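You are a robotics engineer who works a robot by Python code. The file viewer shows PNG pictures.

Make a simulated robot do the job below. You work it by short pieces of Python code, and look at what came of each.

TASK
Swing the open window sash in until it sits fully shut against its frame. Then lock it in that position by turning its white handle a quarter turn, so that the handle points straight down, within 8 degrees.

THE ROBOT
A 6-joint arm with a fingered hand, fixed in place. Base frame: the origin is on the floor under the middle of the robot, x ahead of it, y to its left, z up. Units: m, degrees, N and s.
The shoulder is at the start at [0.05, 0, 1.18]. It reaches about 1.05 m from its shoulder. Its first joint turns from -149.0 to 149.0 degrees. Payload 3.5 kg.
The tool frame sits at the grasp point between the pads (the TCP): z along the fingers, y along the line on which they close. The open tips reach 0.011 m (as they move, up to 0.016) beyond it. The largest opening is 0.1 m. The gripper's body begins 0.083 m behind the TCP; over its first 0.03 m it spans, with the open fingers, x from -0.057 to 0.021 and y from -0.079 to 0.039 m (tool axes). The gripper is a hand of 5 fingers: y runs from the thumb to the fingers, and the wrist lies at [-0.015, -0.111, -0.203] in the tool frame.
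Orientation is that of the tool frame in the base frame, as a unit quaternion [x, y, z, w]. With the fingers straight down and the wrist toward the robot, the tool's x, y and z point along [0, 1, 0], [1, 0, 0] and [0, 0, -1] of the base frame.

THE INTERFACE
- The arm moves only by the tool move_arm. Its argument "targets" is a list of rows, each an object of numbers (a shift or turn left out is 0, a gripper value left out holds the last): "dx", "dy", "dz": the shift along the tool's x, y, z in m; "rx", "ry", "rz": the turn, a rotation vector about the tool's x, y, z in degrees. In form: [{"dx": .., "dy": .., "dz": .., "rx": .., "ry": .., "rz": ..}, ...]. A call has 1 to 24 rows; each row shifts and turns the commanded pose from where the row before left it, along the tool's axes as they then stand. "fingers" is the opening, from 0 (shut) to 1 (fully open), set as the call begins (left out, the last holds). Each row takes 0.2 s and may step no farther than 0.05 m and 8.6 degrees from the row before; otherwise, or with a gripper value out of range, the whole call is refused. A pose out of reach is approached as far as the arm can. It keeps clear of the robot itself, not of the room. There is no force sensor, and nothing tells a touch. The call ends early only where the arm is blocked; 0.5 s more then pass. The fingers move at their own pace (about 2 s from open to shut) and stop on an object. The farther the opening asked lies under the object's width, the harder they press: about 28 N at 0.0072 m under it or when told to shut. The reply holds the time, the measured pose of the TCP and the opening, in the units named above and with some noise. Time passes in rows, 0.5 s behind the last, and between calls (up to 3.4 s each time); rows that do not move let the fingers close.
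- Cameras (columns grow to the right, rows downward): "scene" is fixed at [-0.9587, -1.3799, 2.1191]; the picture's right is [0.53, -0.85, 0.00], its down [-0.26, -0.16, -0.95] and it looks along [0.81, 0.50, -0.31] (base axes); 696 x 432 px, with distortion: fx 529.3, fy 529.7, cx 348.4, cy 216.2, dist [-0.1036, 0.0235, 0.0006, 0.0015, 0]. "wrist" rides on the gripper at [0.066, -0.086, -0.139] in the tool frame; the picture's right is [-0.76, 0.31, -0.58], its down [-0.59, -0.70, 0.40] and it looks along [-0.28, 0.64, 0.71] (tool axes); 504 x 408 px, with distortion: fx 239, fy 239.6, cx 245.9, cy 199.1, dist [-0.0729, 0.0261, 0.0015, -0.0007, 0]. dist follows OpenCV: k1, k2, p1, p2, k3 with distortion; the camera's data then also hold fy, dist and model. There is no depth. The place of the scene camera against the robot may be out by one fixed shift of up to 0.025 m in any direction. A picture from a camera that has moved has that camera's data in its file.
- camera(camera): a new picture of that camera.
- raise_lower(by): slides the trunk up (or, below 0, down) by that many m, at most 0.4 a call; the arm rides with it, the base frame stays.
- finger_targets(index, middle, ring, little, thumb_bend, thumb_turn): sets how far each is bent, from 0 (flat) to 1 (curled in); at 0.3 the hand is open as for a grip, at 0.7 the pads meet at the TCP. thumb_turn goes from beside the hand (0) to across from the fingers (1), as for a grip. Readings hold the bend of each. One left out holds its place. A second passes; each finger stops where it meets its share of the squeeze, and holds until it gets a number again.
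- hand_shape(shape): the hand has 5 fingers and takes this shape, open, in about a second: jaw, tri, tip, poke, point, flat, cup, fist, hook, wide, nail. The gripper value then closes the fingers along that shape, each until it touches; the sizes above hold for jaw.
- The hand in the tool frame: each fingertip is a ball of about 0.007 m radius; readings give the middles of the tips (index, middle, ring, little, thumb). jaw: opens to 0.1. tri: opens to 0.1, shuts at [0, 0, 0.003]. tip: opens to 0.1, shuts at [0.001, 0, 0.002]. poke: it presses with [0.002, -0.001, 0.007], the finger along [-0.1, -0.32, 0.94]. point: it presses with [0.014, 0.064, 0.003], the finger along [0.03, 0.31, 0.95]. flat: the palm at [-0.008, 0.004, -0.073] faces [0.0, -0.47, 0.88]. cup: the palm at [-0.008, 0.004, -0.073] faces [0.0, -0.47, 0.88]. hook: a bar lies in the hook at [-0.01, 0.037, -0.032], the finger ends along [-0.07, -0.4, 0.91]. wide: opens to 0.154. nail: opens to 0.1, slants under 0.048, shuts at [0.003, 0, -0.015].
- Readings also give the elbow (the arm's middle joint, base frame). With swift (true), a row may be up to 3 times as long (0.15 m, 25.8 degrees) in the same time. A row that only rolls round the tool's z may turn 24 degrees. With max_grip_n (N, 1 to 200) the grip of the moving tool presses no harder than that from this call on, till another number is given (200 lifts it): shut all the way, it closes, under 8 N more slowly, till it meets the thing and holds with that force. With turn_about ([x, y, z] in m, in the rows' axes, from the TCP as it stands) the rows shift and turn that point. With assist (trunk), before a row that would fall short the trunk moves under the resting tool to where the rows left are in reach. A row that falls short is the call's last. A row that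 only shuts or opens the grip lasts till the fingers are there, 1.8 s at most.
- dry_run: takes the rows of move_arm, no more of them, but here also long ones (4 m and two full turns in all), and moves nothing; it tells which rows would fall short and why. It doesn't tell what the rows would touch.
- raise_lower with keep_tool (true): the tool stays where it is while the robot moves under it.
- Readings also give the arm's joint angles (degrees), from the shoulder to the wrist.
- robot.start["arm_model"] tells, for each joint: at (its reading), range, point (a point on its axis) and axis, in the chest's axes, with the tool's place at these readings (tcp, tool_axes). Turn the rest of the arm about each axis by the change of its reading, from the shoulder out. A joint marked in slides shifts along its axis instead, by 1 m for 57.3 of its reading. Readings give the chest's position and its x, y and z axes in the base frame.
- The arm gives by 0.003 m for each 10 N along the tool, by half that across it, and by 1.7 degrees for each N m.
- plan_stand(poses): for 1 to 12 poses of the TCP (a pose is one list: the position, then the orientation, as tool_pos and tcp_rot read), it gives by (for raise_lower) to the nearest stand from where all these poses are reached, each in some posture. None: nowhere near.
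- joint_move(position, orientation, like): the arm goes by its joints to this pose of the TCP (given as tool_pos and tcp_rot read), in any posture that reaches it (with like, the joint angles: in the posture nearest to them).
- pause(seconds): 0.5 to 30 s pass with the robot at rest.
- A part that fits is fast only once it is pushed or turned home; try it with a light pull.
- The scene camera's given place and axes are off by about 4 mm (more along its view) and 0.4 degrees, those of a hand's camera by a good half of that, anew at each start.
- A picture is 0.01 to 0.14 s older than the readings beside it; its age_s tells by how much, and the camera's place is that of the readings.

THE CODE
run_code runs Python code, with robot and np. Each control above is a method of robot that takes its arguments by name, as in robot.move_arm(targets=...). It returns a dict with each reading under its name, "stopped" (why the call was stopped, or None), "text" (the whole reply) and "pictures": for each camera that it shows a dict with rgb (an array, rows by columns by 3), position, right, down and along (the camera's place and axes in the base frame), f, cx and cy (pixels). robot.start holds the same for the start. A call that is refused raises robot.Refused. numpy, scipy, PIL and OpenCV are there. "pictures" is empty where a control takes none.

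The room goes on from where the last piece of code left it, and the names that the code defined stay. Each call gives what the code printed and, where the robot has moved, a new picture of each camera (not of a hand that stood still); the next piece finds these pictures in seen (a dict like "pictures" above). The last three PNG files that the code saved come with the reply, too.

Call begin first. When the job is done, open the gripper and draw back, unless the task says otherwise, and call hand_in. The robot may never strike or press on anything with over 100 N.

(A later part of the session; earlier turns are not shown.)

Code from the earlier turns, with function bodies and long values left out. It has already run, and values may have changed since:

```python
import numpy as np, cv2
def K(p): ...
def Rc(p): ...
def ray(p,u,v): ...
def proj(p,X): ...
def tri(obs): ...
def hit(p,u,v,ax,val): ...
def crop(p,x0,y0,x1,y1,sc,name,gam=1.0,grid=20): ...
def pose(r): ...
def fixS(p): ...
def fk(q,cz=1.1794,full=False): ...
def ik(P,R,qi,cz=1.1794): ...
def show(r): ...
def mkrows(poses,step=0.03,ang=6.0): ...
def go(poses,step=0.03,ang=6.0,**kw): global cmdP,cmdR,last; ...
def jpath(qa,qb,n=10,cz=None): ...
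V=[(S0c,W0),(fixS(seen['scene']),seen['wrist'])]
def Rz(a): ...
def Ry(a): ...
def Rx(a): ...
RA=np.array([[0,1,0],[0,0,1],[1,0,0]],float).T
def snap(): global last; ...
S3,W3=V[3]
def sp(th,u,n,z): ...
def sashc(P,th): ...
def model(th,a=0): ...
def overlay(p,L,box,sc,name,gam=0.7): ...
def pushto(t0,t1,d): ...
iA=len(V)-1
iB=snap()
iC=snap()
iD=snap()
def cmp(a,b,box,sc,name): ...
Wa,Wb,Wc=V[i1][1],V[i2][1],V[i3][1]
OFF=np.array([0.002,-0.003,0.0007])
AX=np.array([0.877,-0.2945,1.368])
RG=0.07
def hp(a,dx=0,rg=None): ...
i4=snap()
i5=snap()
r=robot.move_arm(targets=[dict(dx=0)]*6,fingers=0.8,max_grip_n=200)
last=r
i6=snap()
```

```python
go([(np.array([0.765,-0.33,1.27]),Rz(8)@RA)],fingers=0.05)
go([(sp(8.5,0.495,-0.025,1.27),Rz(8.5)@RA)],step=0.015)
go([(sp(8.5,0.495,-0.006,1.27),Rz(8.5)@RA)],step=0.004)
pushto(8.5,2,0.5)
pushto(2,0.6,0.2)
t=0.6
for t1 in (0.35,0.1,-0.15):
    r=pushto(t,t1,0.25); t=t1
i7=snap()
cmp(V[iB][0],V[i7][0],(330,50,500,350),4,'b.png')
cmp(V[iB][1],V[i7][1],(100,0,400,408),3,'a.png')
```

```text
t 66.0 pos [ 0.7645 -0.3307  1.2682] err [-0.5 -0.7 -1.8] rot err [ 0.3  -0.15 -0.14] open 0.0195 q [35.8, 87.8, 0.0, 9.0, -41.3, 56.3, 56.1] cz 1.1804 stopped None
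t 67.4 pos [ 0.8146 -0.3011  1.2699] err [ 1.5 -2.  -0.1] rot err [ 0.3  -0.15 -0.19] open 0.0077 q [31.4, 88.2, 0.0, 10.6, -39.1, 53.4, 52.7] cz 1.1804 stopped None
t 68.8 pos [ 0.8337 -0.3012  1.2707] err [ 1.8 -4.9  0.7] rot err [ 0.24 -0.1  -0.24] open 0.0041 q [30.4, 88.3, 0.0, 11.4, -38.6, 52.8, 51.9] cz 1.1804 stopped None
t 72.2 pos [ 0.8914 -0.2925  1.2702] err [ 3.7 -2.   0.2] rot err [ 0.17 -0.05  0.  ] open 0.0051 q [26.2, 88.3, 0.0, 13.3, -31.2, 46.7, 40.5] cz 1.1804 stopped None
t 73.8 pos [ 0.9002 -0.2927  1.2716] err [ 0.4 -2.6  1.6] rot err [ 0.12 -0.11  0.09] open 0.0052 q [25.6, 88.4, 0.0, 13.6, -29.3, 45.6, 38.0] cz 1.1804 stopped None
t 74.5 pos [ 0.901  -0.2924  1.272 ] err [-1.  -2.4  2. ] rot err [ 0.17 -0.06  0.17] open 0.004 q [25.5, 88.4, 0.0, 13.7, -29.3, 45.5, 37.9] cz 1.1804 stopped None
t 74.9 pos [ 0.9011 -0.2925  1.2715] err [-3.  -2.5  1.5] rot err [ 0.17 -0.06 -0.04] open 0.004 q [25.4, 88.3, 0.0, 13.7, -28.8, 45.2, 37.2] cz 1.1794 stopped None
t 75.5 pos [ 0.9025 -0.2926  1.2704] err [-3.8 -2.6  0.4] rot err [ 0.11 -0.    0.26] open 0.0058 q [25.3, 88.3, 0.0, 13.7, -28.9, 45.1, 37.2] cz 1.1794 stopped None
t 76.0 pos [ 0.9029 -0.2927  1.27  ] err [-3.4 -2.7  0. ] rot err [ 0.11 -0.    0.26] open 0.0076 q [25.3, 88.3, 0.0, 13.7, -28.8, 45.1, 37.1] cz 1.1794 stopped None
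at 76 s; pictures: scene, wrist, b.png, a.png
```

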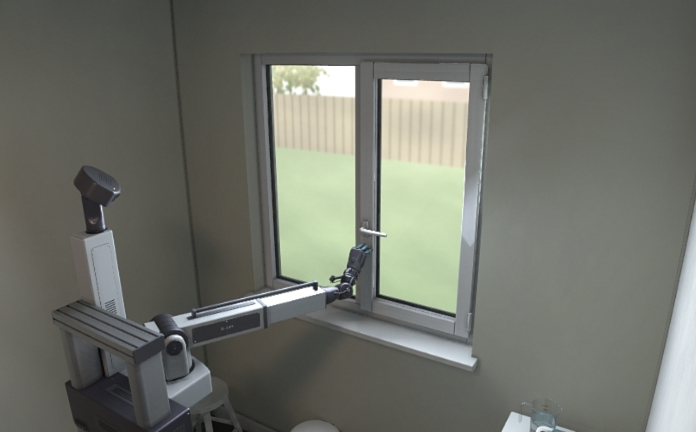

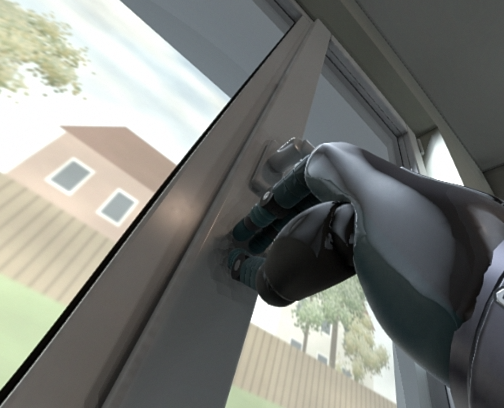

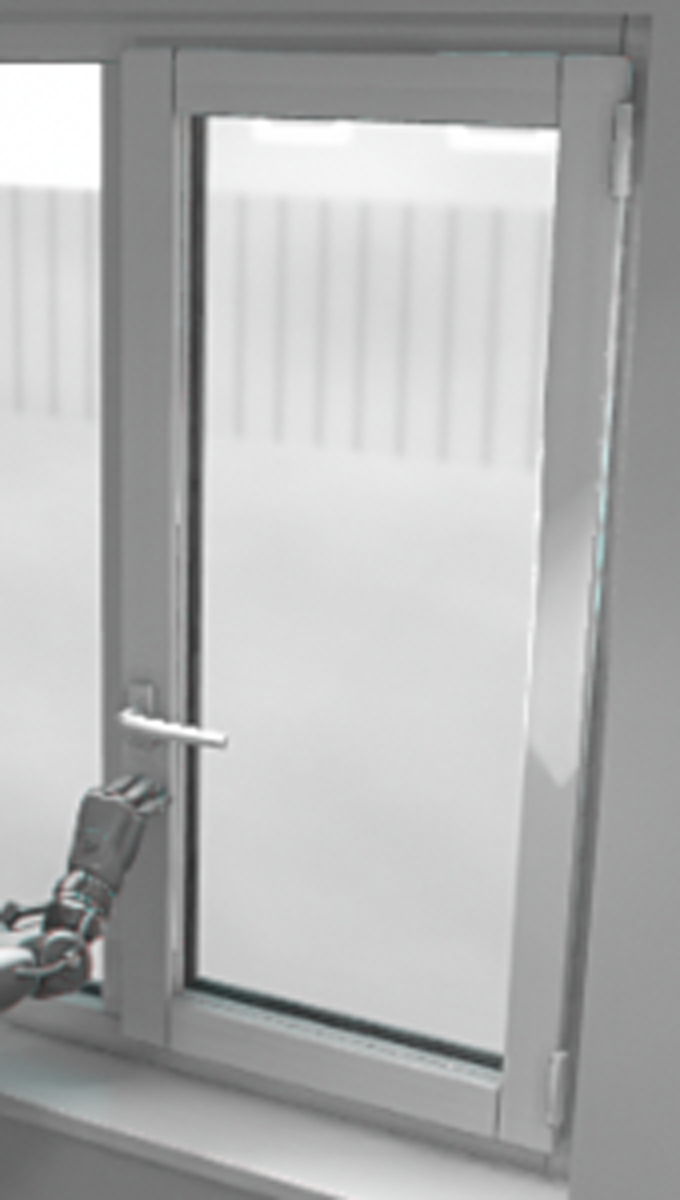

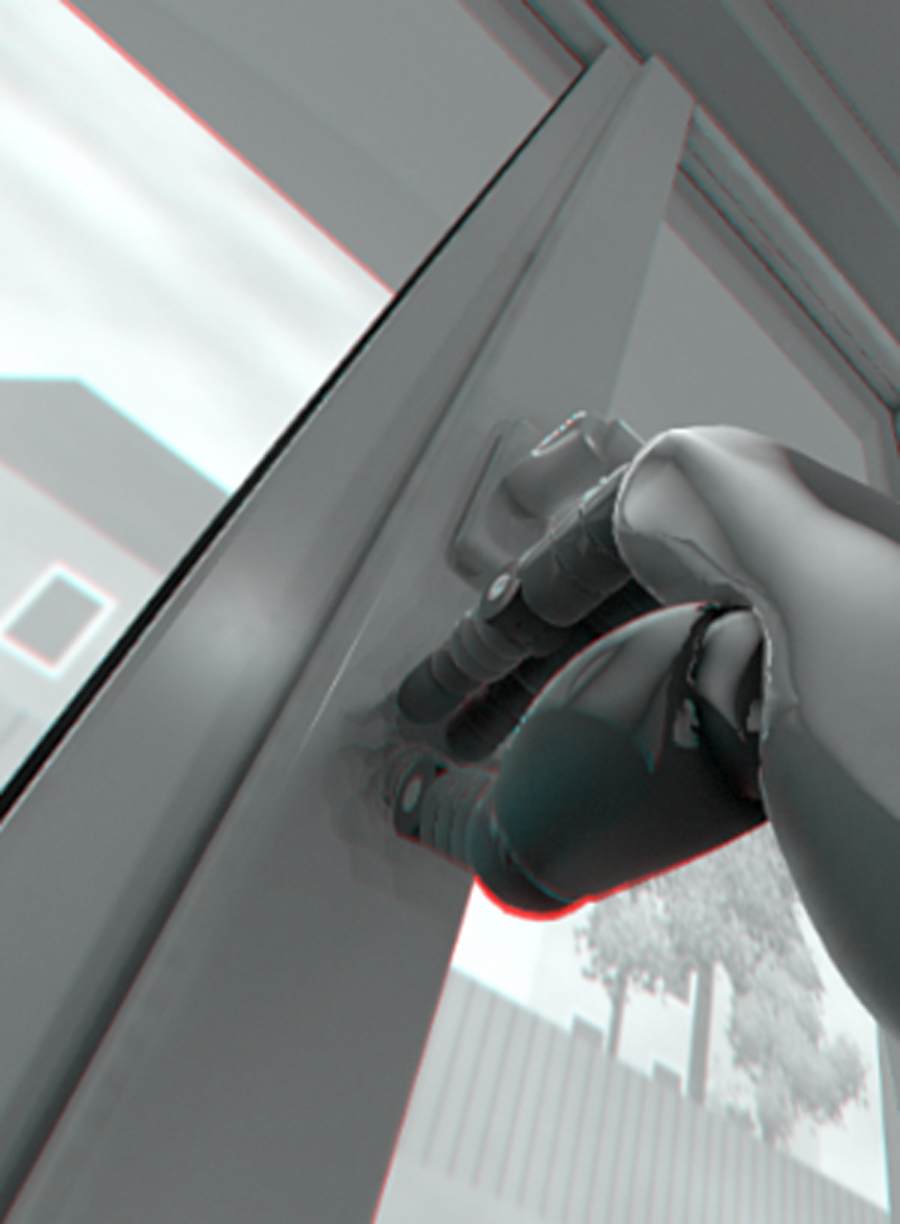

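```python
go([(np.array([0.893,-0.29,1.27]),RA)],step=0.003)
go([(np.array([0.79,-0.29,1.27]),RA)],step=0.02)
go([(np.array([0.79,-0.36,1.32]),RA)],step=0.02,fingers=1.0)
for b in (0.2,0.12):
    r=robot.finger_targets(index=b,middle=b,ring=b,little=b,thumb_bend=0.2); last=r
    print(b,r['bend'],r['fingertips'])
    i8=snap()
    crop(V[i8][1],150,80,420,380,3.5,'f%d.png'%(b*100),0.6)
crop(V[i8][0],320,200,410,290,11,'b.png',0.7,10)
```

```text
t 77.4 pos [ 0.8941 -0.2935  1.2705] err [ 1.1 -3.5  0.5] rot err [ 0.11 -0.11  0.  ] open 0.0044 q [25.6, 88.2, 0.0, 13.3, -28.8, 45.5, 37.3] cz 1.1792 stopped None
t 79.1 pos [ 0.791  -0.2938  1.2696] err [ 1.  -3.8 -0.4] rot err [ 0.17 -0.17  0.06] open 0.0041 q [29.8, 88.0, 0.0, 8.0, -32.2, 47.8, 42.1] cz 1.1792 stopped None
t 80.6 pos [ 0.7898 -0.3644  1.3189] err [-0.2 -4.4 -1.1] rot err [ 0.17 -0.06  0.17] open 0.0839 q [35.3, 92.4, 0.0, 10.2, -38.7, 47.5, 51.7] cz 1.1792 stopped None
0.2 [0.2, 0.2, 0.2, 0.2, 0.06, 1.0] [[0.008, 0.0682, -0.008], [-0.0109, 0.0738, -0.0005], [-0.0289, 0.0704, -0.0058], [-0.0462, 0.0612, -0.0259], [-0.0003, -0.0602, 0.0022]]
t 82.1 pos [ 0.7888 -0.3669  1.3191] err [-1.2 -6.9 -0.9] rot err [ 0.11 -0.11  0.  ] open 0.116 q [35.3, 92.4, 0.0, 10.3, -38.6, 47.4, 51.6] cz 1.1792 stopped None
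0.12 [0.11, 0.12, 0.11, 0.12, 0.2, 0.99] [[0.0087, 0.08, -0.0139], [-0.0108, 0.0861, -0.0076], [-0.0304, 0.0808, -0.0134], [-0.0489, 0.0664, -0.03], [0.0014, -0.0658, 0.0027]]
t 83.9 pos [ 0.7888 -0.3669  1.3191] err [-1.2 -6.9 -0.9] rot err [ 0.17 -0.06  0.17] open 0.1325 q [35.3, 92.4, 0.0, 10.3, -38.6, 47.4, 51.6] cz 1.1792 stopped None
at 84 s; pictures: scene, wrist, f20.png, f12.png, b.png
```

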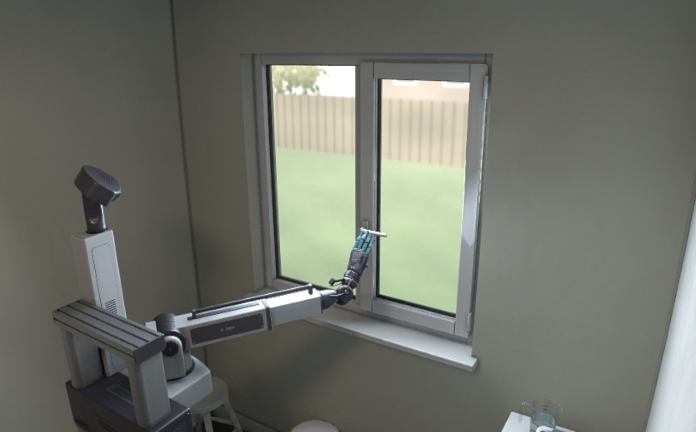

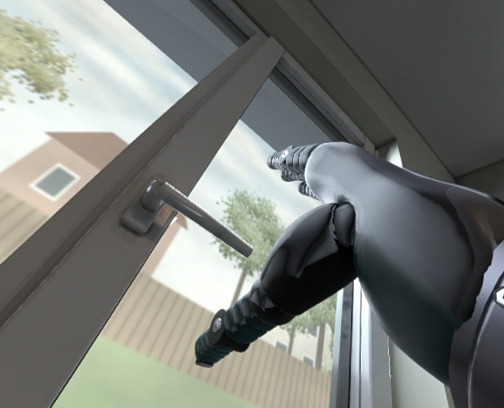

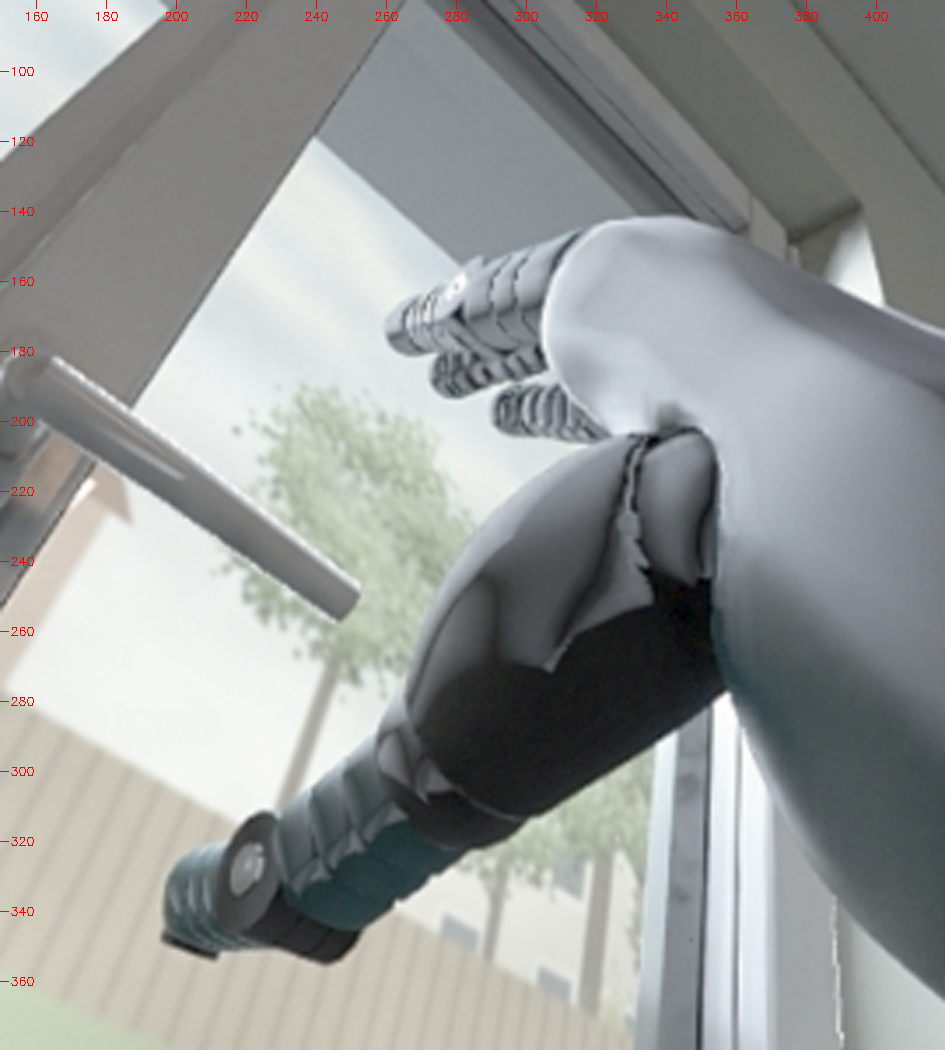

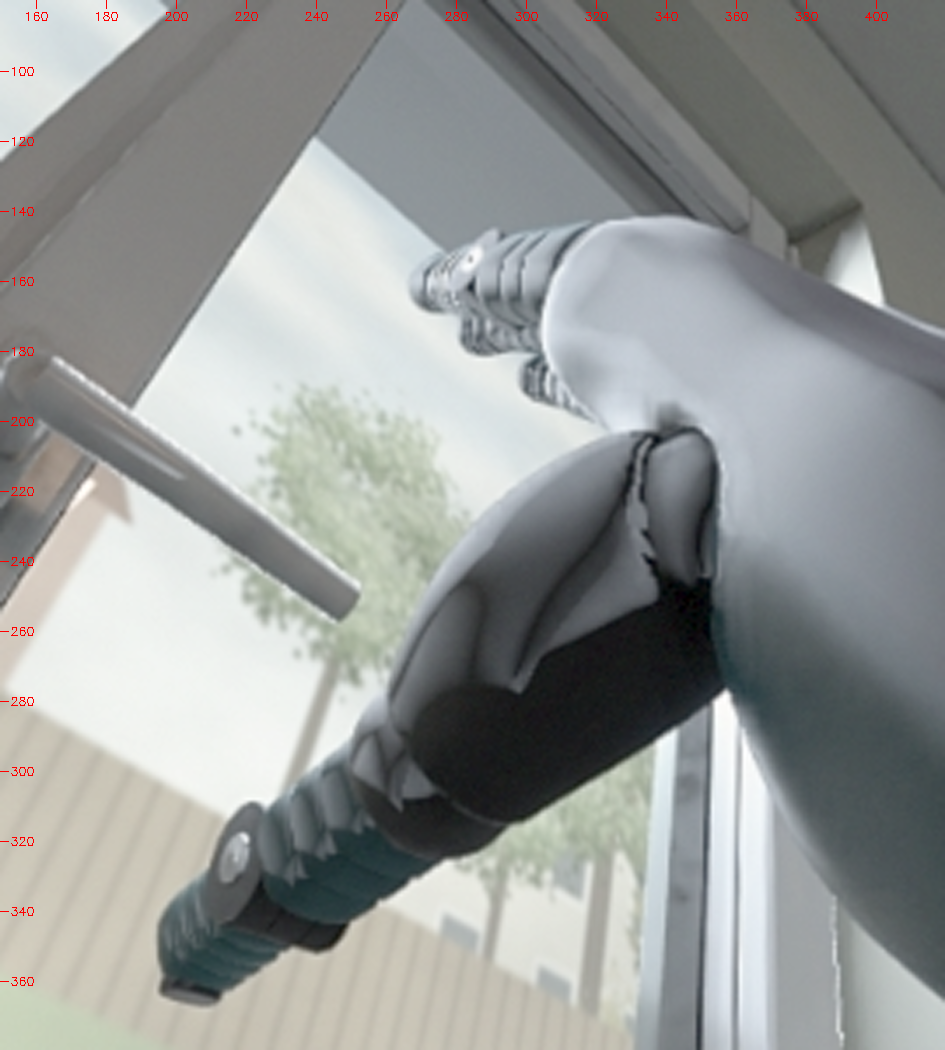

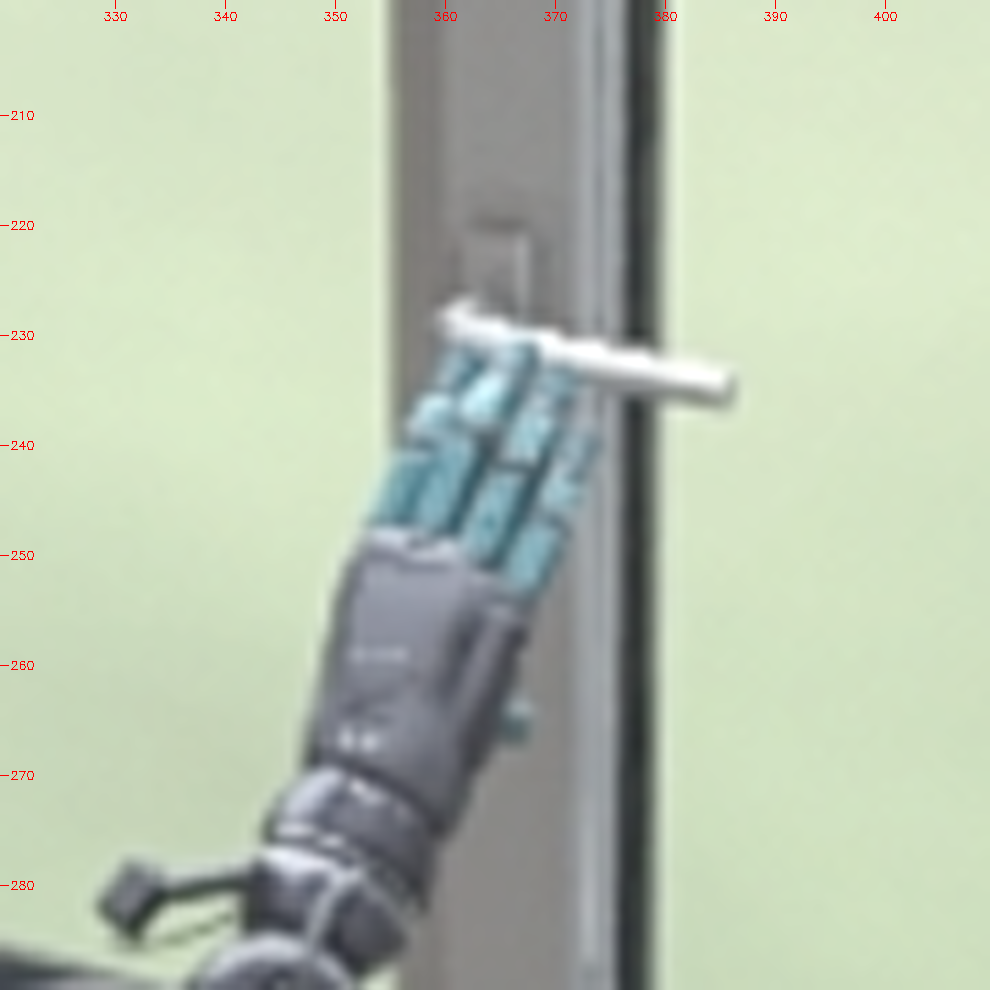

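```python
r=robot.finger_targets(index=0.2,middle=0.2,ring=0.2,little=0.2,thumb_bend=0.2,thumb_turn=0.3); last=r
robot.pause(seconds=1.0); r=robot.pause(seconds=0.5); print(r['bend'],r['fingertips'])
AX=np.array([0.873,-0.2945,1.368]); OFF=np.array([0.0015,-0.003,0.0])
def fp(a,dx=0.02,off=0.048,rg=0.068):
    return (AX+Rx(a)@[dx,-rg,-off]-OFF, Rx(a)@RA)
q=last['joint angles']
for a in range(0,101,10):
    q,c=ik(*fp(a),q); print(a,q.round(1))
rows,_=mkrows([fp(0,-0.06,0.033),fp(0,0.02,0.033)]+[fp(a) for a in range(0,100,6)],step=0.05,ang=8)
print(len(rows)); print(robot.dry_run(targets=rows)['text'])
```

```text
[0.21, 0.2, 0.2, 0.21, 0.06, 0.46] [[0.0078, 0.0685, -0.007], [-0.0106, 0.0736, 0.0001], [-0.0291, 0.0717, -0.0069], [-0.0474, 0.0612, -0.0262], [0.0833, -0.0532, -0.0315]]
0 [ 30.4  92.3   0.   14.9 -35.1  44.6  46. ]
10 [ 28.4  91.4   0.   14.1 -26.6  40.   46.2]
20 [ 26.2  90.9   0.   13.2 -16.9  35.4  45.2]
30 [23.9 90.8  0.  12.5 -5.5 30.8 42.3]
40 [21.6 91.1  0.  11.8  8.5 26.7 36.8]
50 [19.2 91.9  0.  11.2 25.8 23.3 28. ]
60 [16.9 93.2  0.  10.8 46.7 21.4 15.6]
70 [14.9 94.9  0.  10.4 69.5 21.4  1.3]
80 [ 13.1  96.9   0.   10.3  90.8  23.4 -11.5]
90 [ 11.6  99.2   0.   10.3 108.6  26.9 -20.7]
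100 [ 10.6 101.7   0.   10.5 123.   31.3 -26.4]
20
every row is in reach
fingertips at the last pose, as now bent (base frame): [[0.886, -0.31, 1.307], [0.892, -0.313, 1.287], [0.886, -0.308, 1.27], [0.867, -0.296, 1.253], [0.861, -0.196, 1.394]]
at 87 s; pictures: scene, wrist
```

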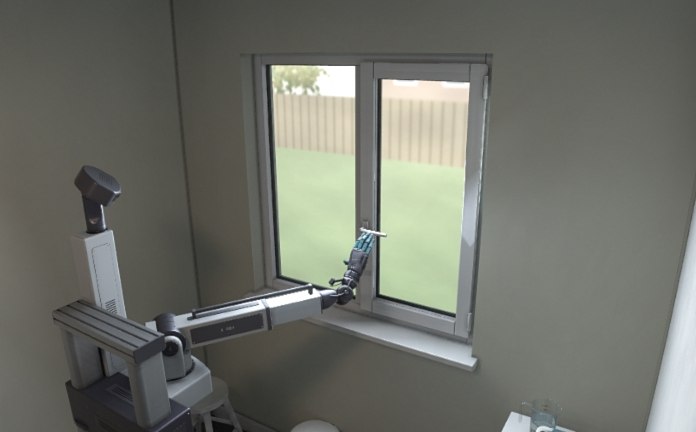

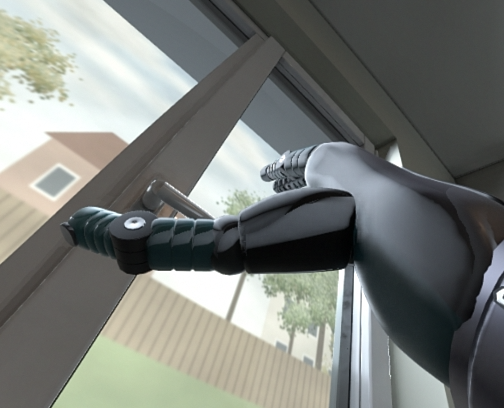

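```python
r=robot.finger_targets(thumb_bend=0.2,thumb_turn=0.72); r=robot.pause(seconds=1.0); last=r; print(r['bend'],r['fingertips'])
go([fp(0,-0.06,0.03)])
go([fp(0,-0.005,0.03)],step=0.012)
go([fp(0,0.018,0.03)],step=0.005)
i9=snap(); print(last['bend'],last['fingertips'])
crop(V[i9][1],120,80,400,330,4,'a.png',0.6)
cmp(V[i7][0],V[i9][0],(330,190,430,330),8,'b.png')
```

```text
[0.21, 0.2, 0.2, 0.21, 0.06, 0.78] [[0.0078, 0.0685, -0.007], [-0.0106, 0.0736, 0.0001], [-0.0291, 0.0717, -0.0069], [-0.0474, 0.0612, -0.0262], [0.0423, -0.0616, -0.005]]
t 89.2 pos [ 0.8122 -0.3647  1.3376] err [ 0.7 -5.2 -0.4] rot err [ 0.17 -0.06  0.06] open 0.1212 q [34.1, 94.0, 0.0, 11.3, -38.9, 45.4, 51.8] cz 1.1792 stopped None
t 90.5 pos [ 0.8702 -0.3639  1.3394] err [ 3.7 -4.4  1.4] rot err [ 0.11 -0.11  0.  ] open 0.1212 q [31.5, 93.7, 0.0, 14.1, -36.7, 44.1, 48.6] cz 1.1792 stopped None
t 92.1 pos [ 0.8902 -0.363   1.3379] err [ 0.7 -3.5 -0.1] rot err [ 0.11 -0.11  0.23] open 0.1212 q [30.7, 93.6, 0.0, 15.1, -36.0, 43.7, 47.5] cz 1.1792 stopped None
t 92.6 pos [ 0.8902 -0.363   1.3379] err [ 0.7 -3.5 -0.1] rot err [ 0.23 -0.11  0.11] open 0.1212 q [30.7, 93.6, 0.0, 15.1, -36.0, 43.7, 47.5] cz 1.1792 stopped None
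[0.21, 0.2, 0.2, 0.21, 0.06, 0.78] [[0.0078, 0.0685, -0.007], [-0.0106, 0.0736, 0.0001], [-0.0291, 0.0717, -0.0069], [-0.0474, 0.0612, -0.0262], [0.0423, -0.0616, -0.005]]
at 93 s; pictures: scene, wrist, a.png, b.png
```

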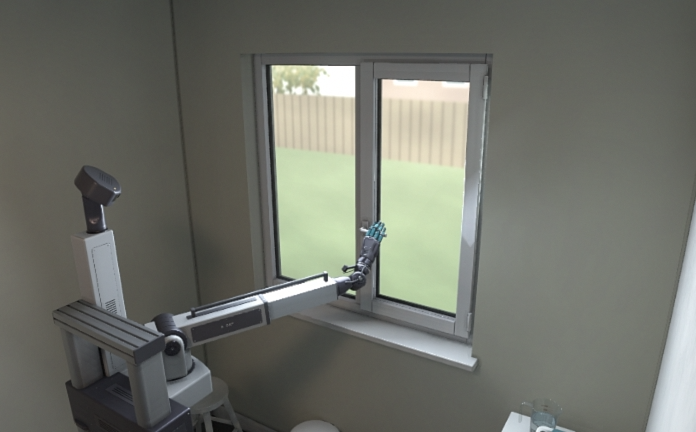

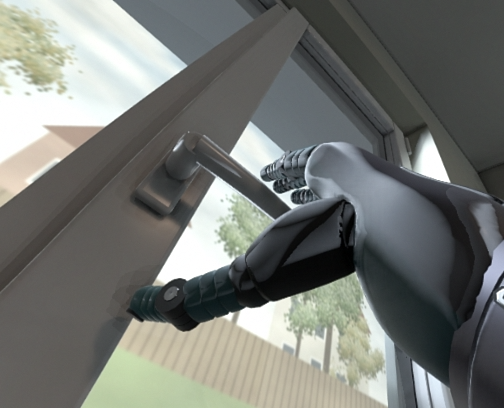

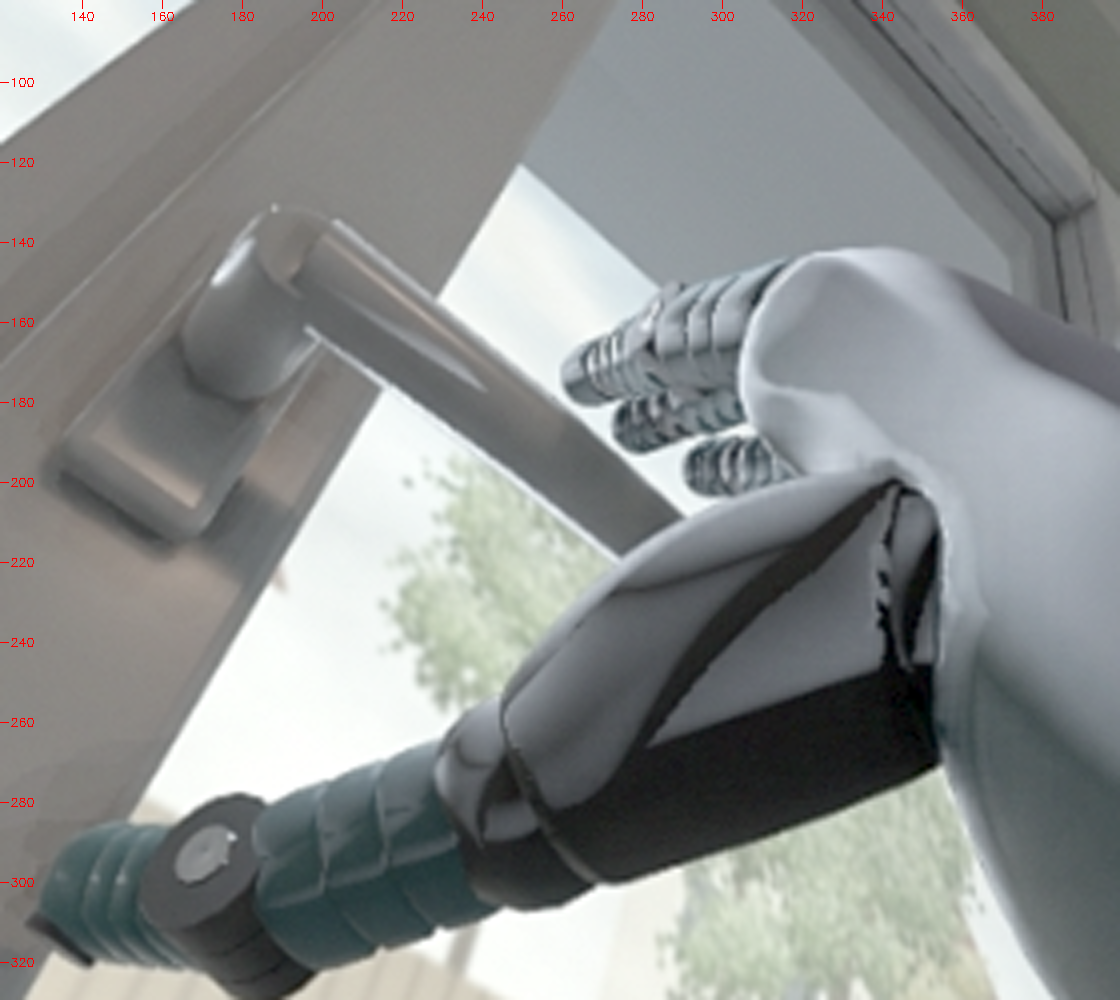

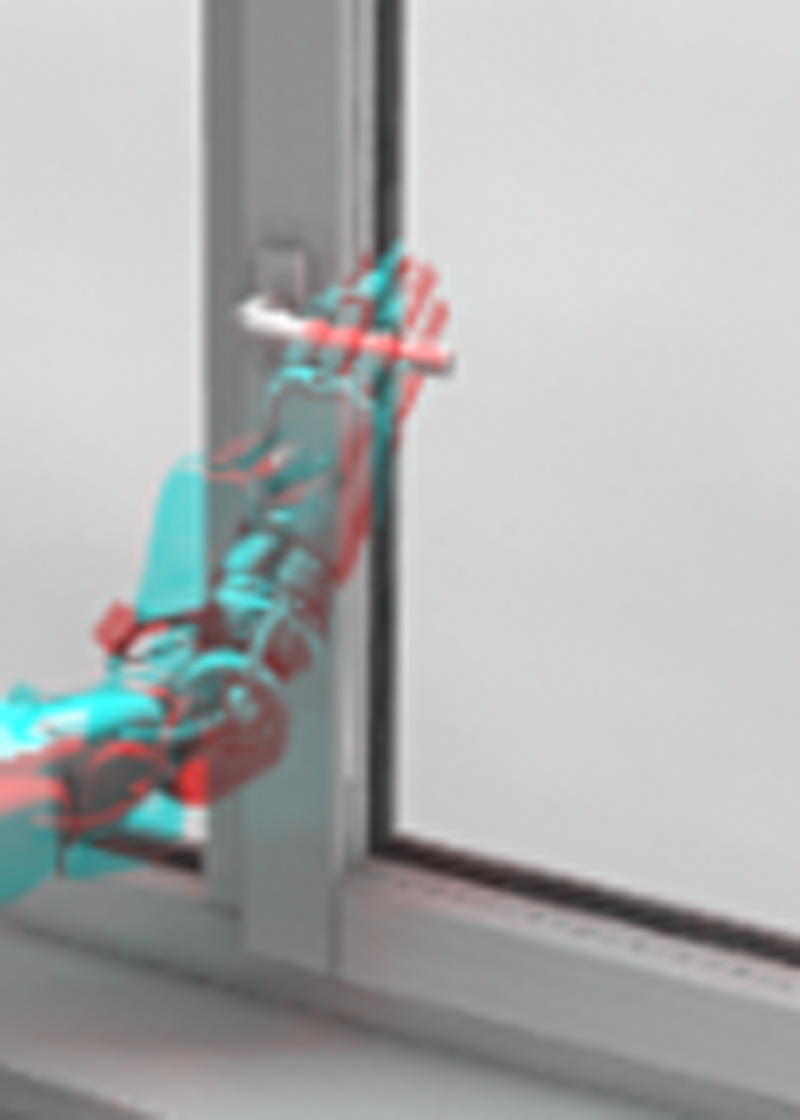

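```python
def lever(a):
    L=[]
    for s_ in (-1,1):
        L.append([AX+Rx(a)@[0,-r_,s_*(0.0095-0.0025*r_/0.122)] for r_ in np.linspace(0,0.122,8)])
    L.append([np.array([0.909,y,z]) for y,z in [(-0.281,1.403),(-0.308,1.403),(-0.308,1.334),(-0.281,1.334),(-0.281,1.403)]])
    return L
go([fp(0,0.02,0.048)],step=0.003); print(last['bend'],last['fingertips'])
go([fp(a,0.021) for a in np.arange(1.5,12.1,1.5)]); 
j=snap(); print(last['bend'],last['fingertips'])
overlay(V[j][1],lever(12),(120,60,400,310),4,'a.png',0.6)
cmp(V[i7][0],V[j][0],(330,190,430,330),8,'b.png')
```

```text
t 94.5 pos [ 0.8904 -0.3627  1.321 ] err [-1.1 -3.2  1. ] rot err [ 0.11 -0.11  0.  ] open 0.1208 q [30.5, 92.2, 0.0, 15.0, -35.0, 44.7, 46.2] cz 1.1793 stopped None
[0.21, 0.2, 0.2, 0.21, 0.06, 0.78] [[0.0078, 0.0685, -0.007], [-0.0106, 0.0736, 0.0001], [-0.0291, 0.0717, -0.0069], [-0.0474, 0.0612, -0.0262], [0.0423, -0.0616, -0.005]]
t 96.6 pos [ 0.8875 -0.3515  1.3165] err [-5.  -3.5  9.6] rot err [-0.93 -0.48 -0.34] open 0.1239 q [28.2, 91.5, 0.0, 14.2, -25.0, 39.3, 45.6] cz 1.1787 stopped None
t 97.1 pos [ 0.8871 -0.3513  1.3176] err [-5.4 -3.3 10.7] rot err [-0.7  -0.71 -0.36] open 0.1228 q [28.2, 91.5, 0.0, 14.2, -24.7, 39.4, 45.6] cz 1.1787 stopped None
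[0.18, 0.2, 0.16, 0.2, 0.08, 0.8] [[0.0096, 0.0715, -0.0073], [-0.0097, 0.074, -0.0014], [-0.0274, 0.0771, -0.0101], [-0.0447, 0.0616, -0.0267], [0.0423, -0.0616, -0.005]]
at 97 s; pictures: scene, wrist, a.png, b.png
```

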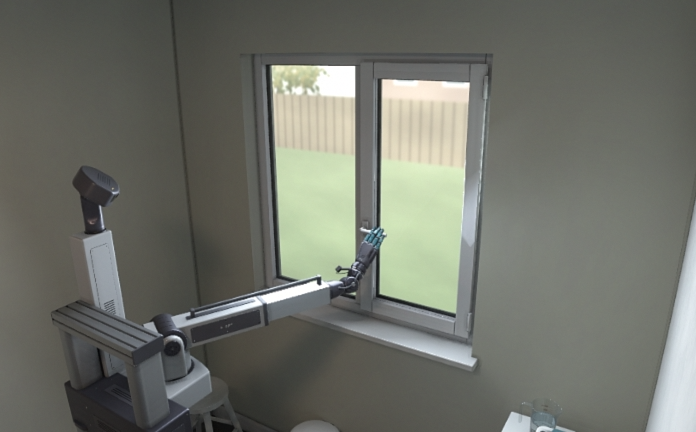

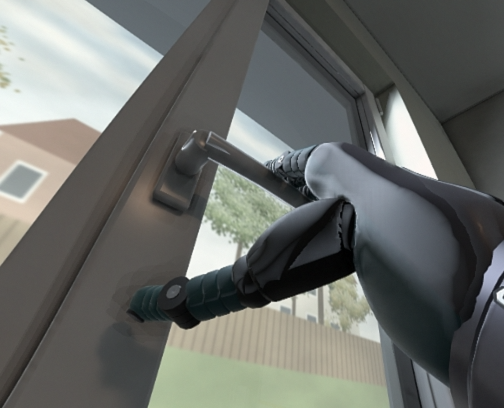

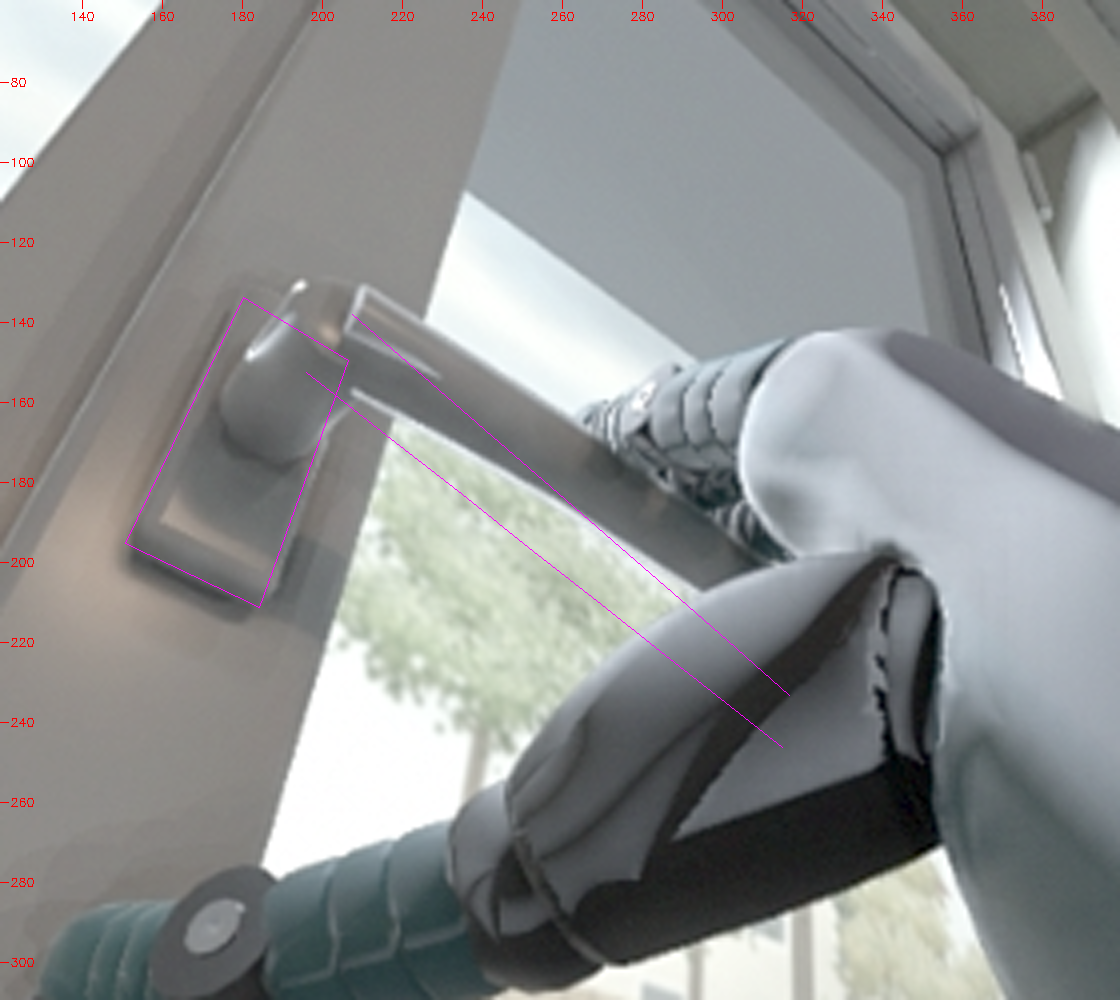

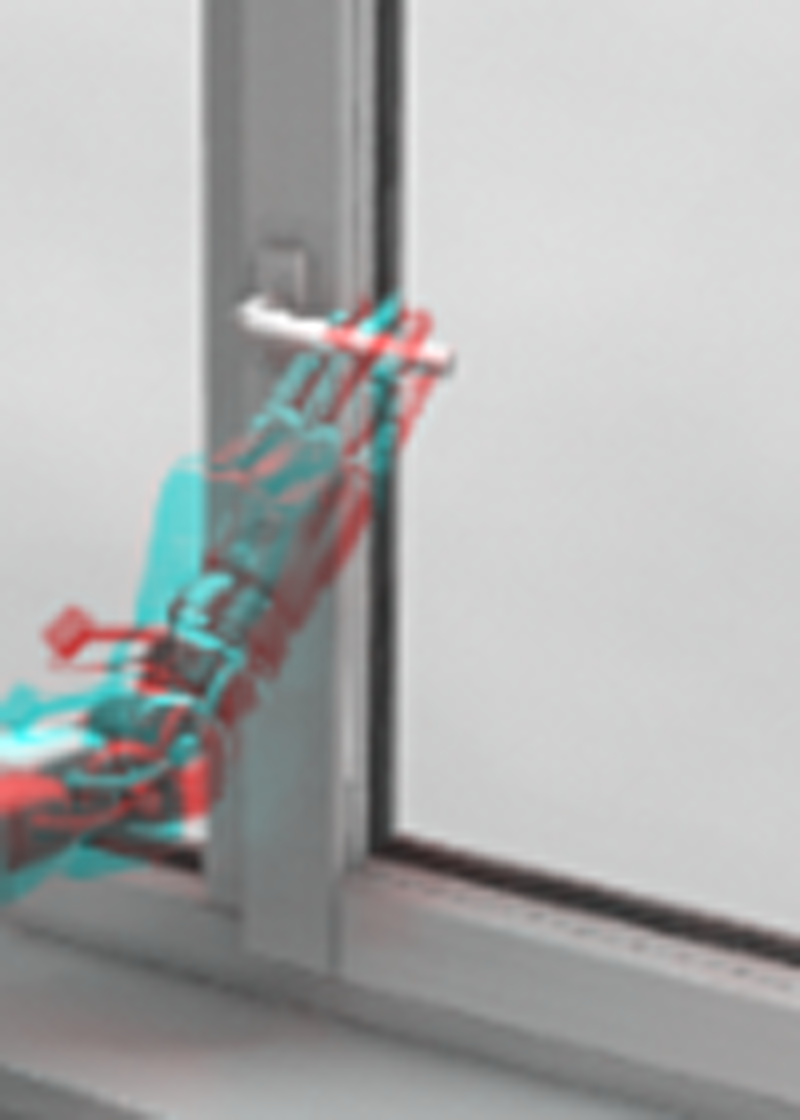

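```python
print(last['text'])
jload=j
go([fp(a,0.02) for a in (9,6,3,0)]+[fp(0,0.018,0.03)],step=0.006); print(last['bend'],last['fingertips'])
j=snap()
cmp(V[i9][1],V[j][1],(60,0,400,330),3,'a.png')
crop(V[jload][0],330,190,430,330,8,'b.png',0.7,10)
```

```text
clock: 97.1
tool_pos: [0.8871, -0.3513, 1.3176]
tcp_rot: [0.545, 0.444, 0.549, 0.453]
opening: 0.1228
shape: fingers
bend: [0.18, 0.2, 0.16, 0.2, 0.08, 0.8]
fingertips: [[0.0096, 0.0715, -0.0073], [-0.0097, 0.074, -0.0014], [-0.0274, 0.0771, -0.0101], [-0.0447, 0.0616, -0.0267], [0.0423, -0.0616, -0.005]]
joint angles: [28.2, 91.5, 0.0, 14.2, -24.7, 39.4, 45.6]
elbow: [0.6026, -0.2939, 1.1959]
trunk travel left (down, up): [-0.675, 0.035]
chest position: [-0.0048, 0.0017, 1.1787]
chest axes: [[1.0, -0.0002, 0.0041], [0.0002, 1.0, -0.0005], [-0.0041, 0.0005, 1.0]]
t 99.2 pos [ 0.8909 -0.3628  1.3367] err [ 1.4 -3.3 -1.3] rot err [ 0.11  0.11 -0.  ] open 0.1201 q [30.6, 93.6, 0.0, 15.0, -36.0, 43.3, 47.4] cz 1.1789 stopped None
[0.21, 0.2, 0.3, 0.2, 0.05, 0.76] [[0.0082, 0.069, -0.0066], [-0.011, 0.0743, -0.0008], [-0.0293, 0.0593, -0.0009], [-0.0464, 0.06, -0.0255], [0.0423, -0.0616, -0.005]]
t 99.7 pos [ 0.8908 -0.3628  1.337 ] err [ 1.3 -3.3 -1. ] rot err [ 0.23  0.11 -0.11] open 0.1205 q [30.6, 93.7, 0.0, 15.0, -36.0, 43.3, 47.4] cz 1.1789 stopped None
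at 100 s; pictures: scene, wrist, a.png, b.png
```

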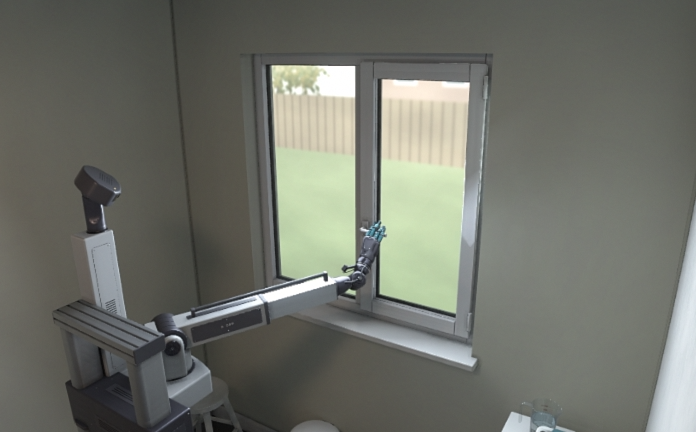

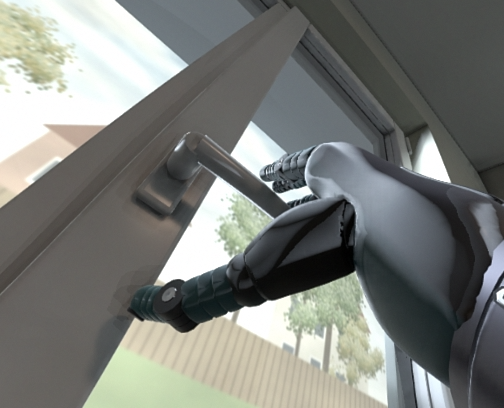

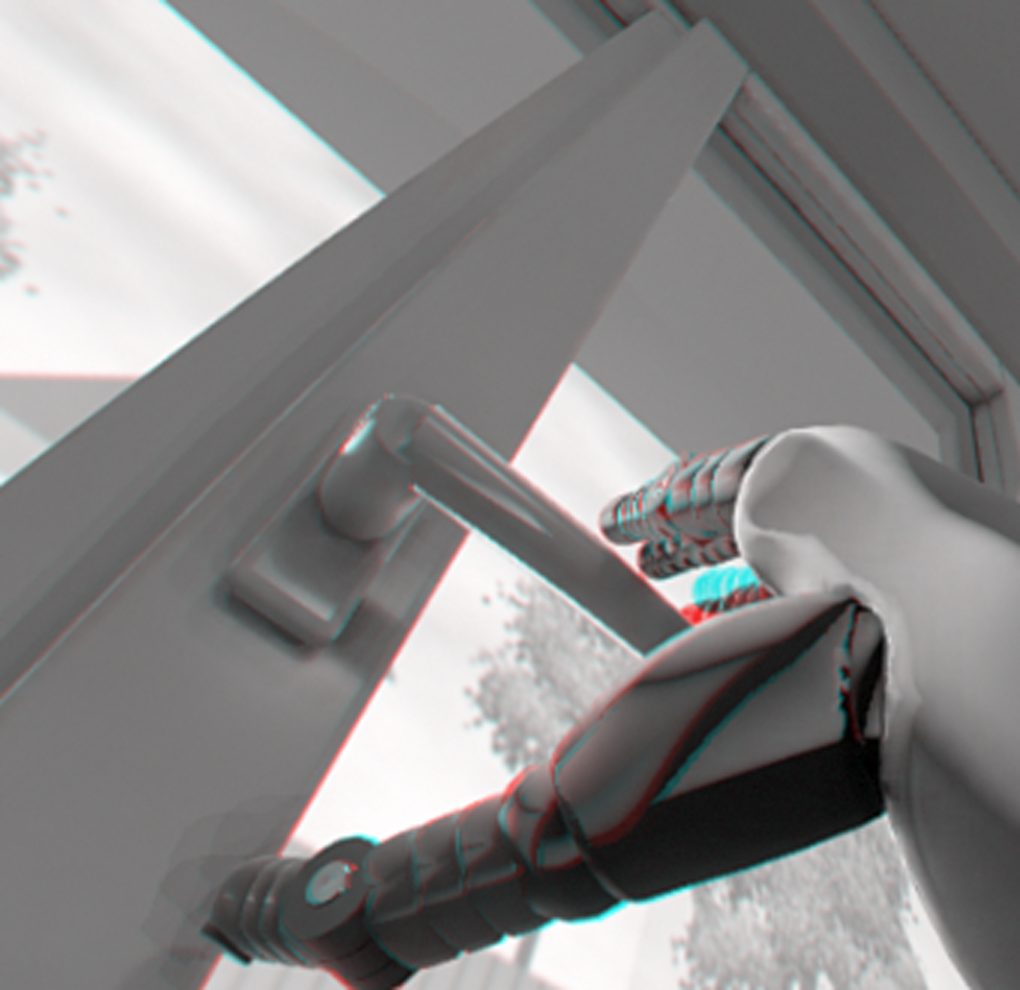

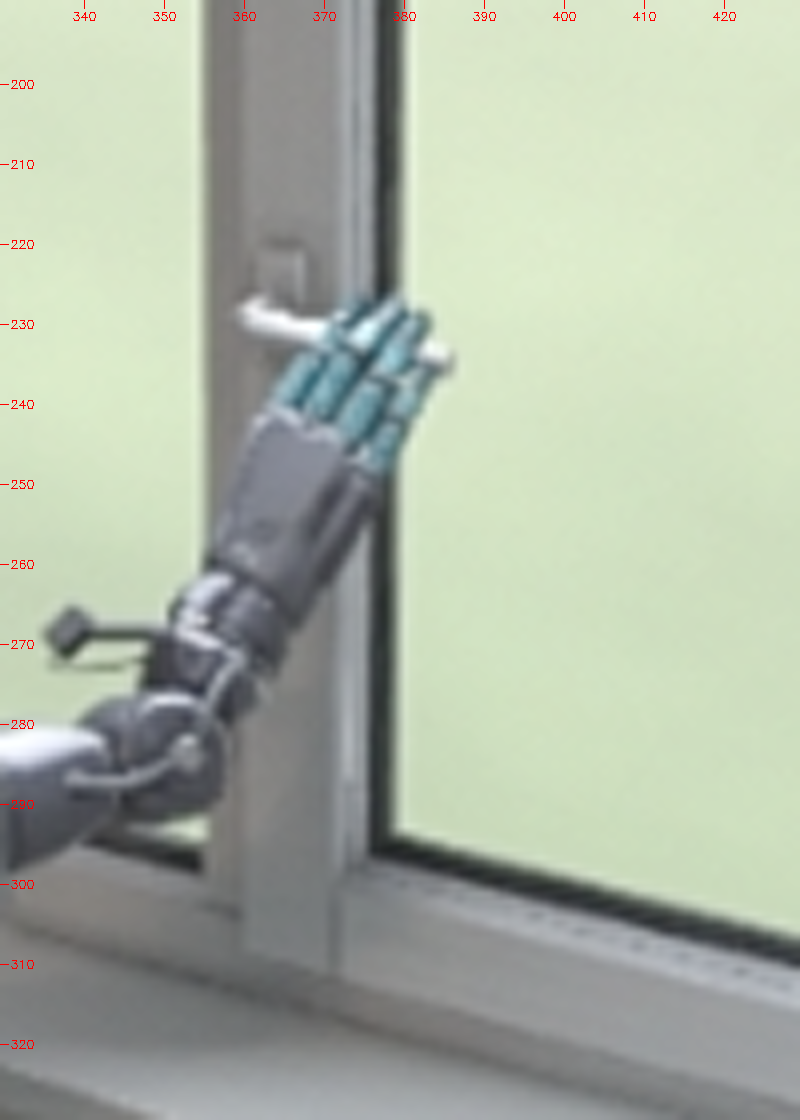

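```python
from scipy.ndimage import map_coordinates
def edge_rows(img,rows,u0,u1,ch=1):
    out=[]
    for v in rows:
        pr=img[v,u0:u1,ch].astype(float); g=np.abs(np.diff(pr)); k=g.argmax(); a=max(k-2,0);b=min(k+3,len(g))
        out.append(u0+0.5+(g[a:b]*np.arange(a,b)).sum()/g[a:b].sum())
    return np.array(out)
print(iA,iB,iC,iD,i4,i7,i9,jload)
for i in range(iA-1,len(V)):
    im=V[i][0]['rgb']; rows=range(170,200)
    e1=edge_rows(im,rows,350,360).mean(); e2=edge_rows(im,rows,374,386).mean()
    e3=edge_rows(im.transpose(1,0,2),range(400,440),300,314).mean()
    print(i,round(e1,3),round(e2,3),round(e2-e1,3),round(e3,3))
print(proj(S3,[sp(0.4,0.45,0.03,1.55),sp(0.4,0.45,0.04,1.55)]))
```

```text
7 8 9 10 14 17 20 21
6 354.876 380.025 25.149 304.978
7 354.869 380.029 25.161 304.88
8 354.874 380.024 25.15 304.98
9 354.88 380.021 25.141 304.983
10 354.874 380.025 25.151 305.071
11 354.872 380.025 25.153 305.268
12 354.881 380.017 25.136 305.082
13 354.876 380.031 25.156 306.422
14 354.863 380.023 25.159 304.977
15 351.752 376.966 25.214 309.086
16 351.898 376.467 24.568 309.35
17 354.875 380.02 25.145 306.069
18 354.874 380.023 25.149 305.088
19 354.873 380.024 25.151 305.363
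20 354.879 380.03 25.151 304.882
21 354.884 380.023 25.139 304.989
22 354.88 380.027 25.147 305.855
[[377.7416 187.2978]
 [378.862  186.7774]]
at 100 s; pictures: none, as the robot has not moved
```

```python
go([fp(0,-0.09,0.025)],step=0.012)
q=last['joint angles']
for P_,R_ in [(np.array([0.74,-0.40,1.25]),Ry(25)@RA),(np.array([0.76,-0.42,1.15]),Ry(50)@RA),(np.array([0.78,-0.45,1.12]),Ry(80)@RA)]:
    q,c=ik(P_,R_,q); print(q.round(1),c)
avg=np.mean([V[i][0]['rgb'] for i in (10,11,12,13,14,18,19,20,22)],axis=0)
pa=dict(V[10][0]); pa['rgb']=avg.astype(np.uint8)
crop(pa,345,280,490,375,9,'a.png',0.7,10)
crop(pa,345,45,500,110,8,'b.png',0.7,10)
```

```text
t 102.2 pos [ 0.7822 -0.3648  1.3418] err [ 0.7 -5.3 -1.2] rot err [ 0.17  0.06 -0.06] open 0.1205 q [35.5, 94.5, 0.0, 9.9, -40.1, 45.8, 53.7] cz 1.1789 stopped None
[ 42.1  95.2   0.    8.  -77.8  42.2  84.3] 2.9060423900730204e-18
[  41.3   94.8    0.    10.3 -113.9   44.7  110.7] 4.938272091665586e-23
[  38.4   99.2    0.    15.8 -149.3   62.8  136.4] 2.1143132325130262e-26
at 102 s; pictures: scene, wrist, a.png, b.png
```

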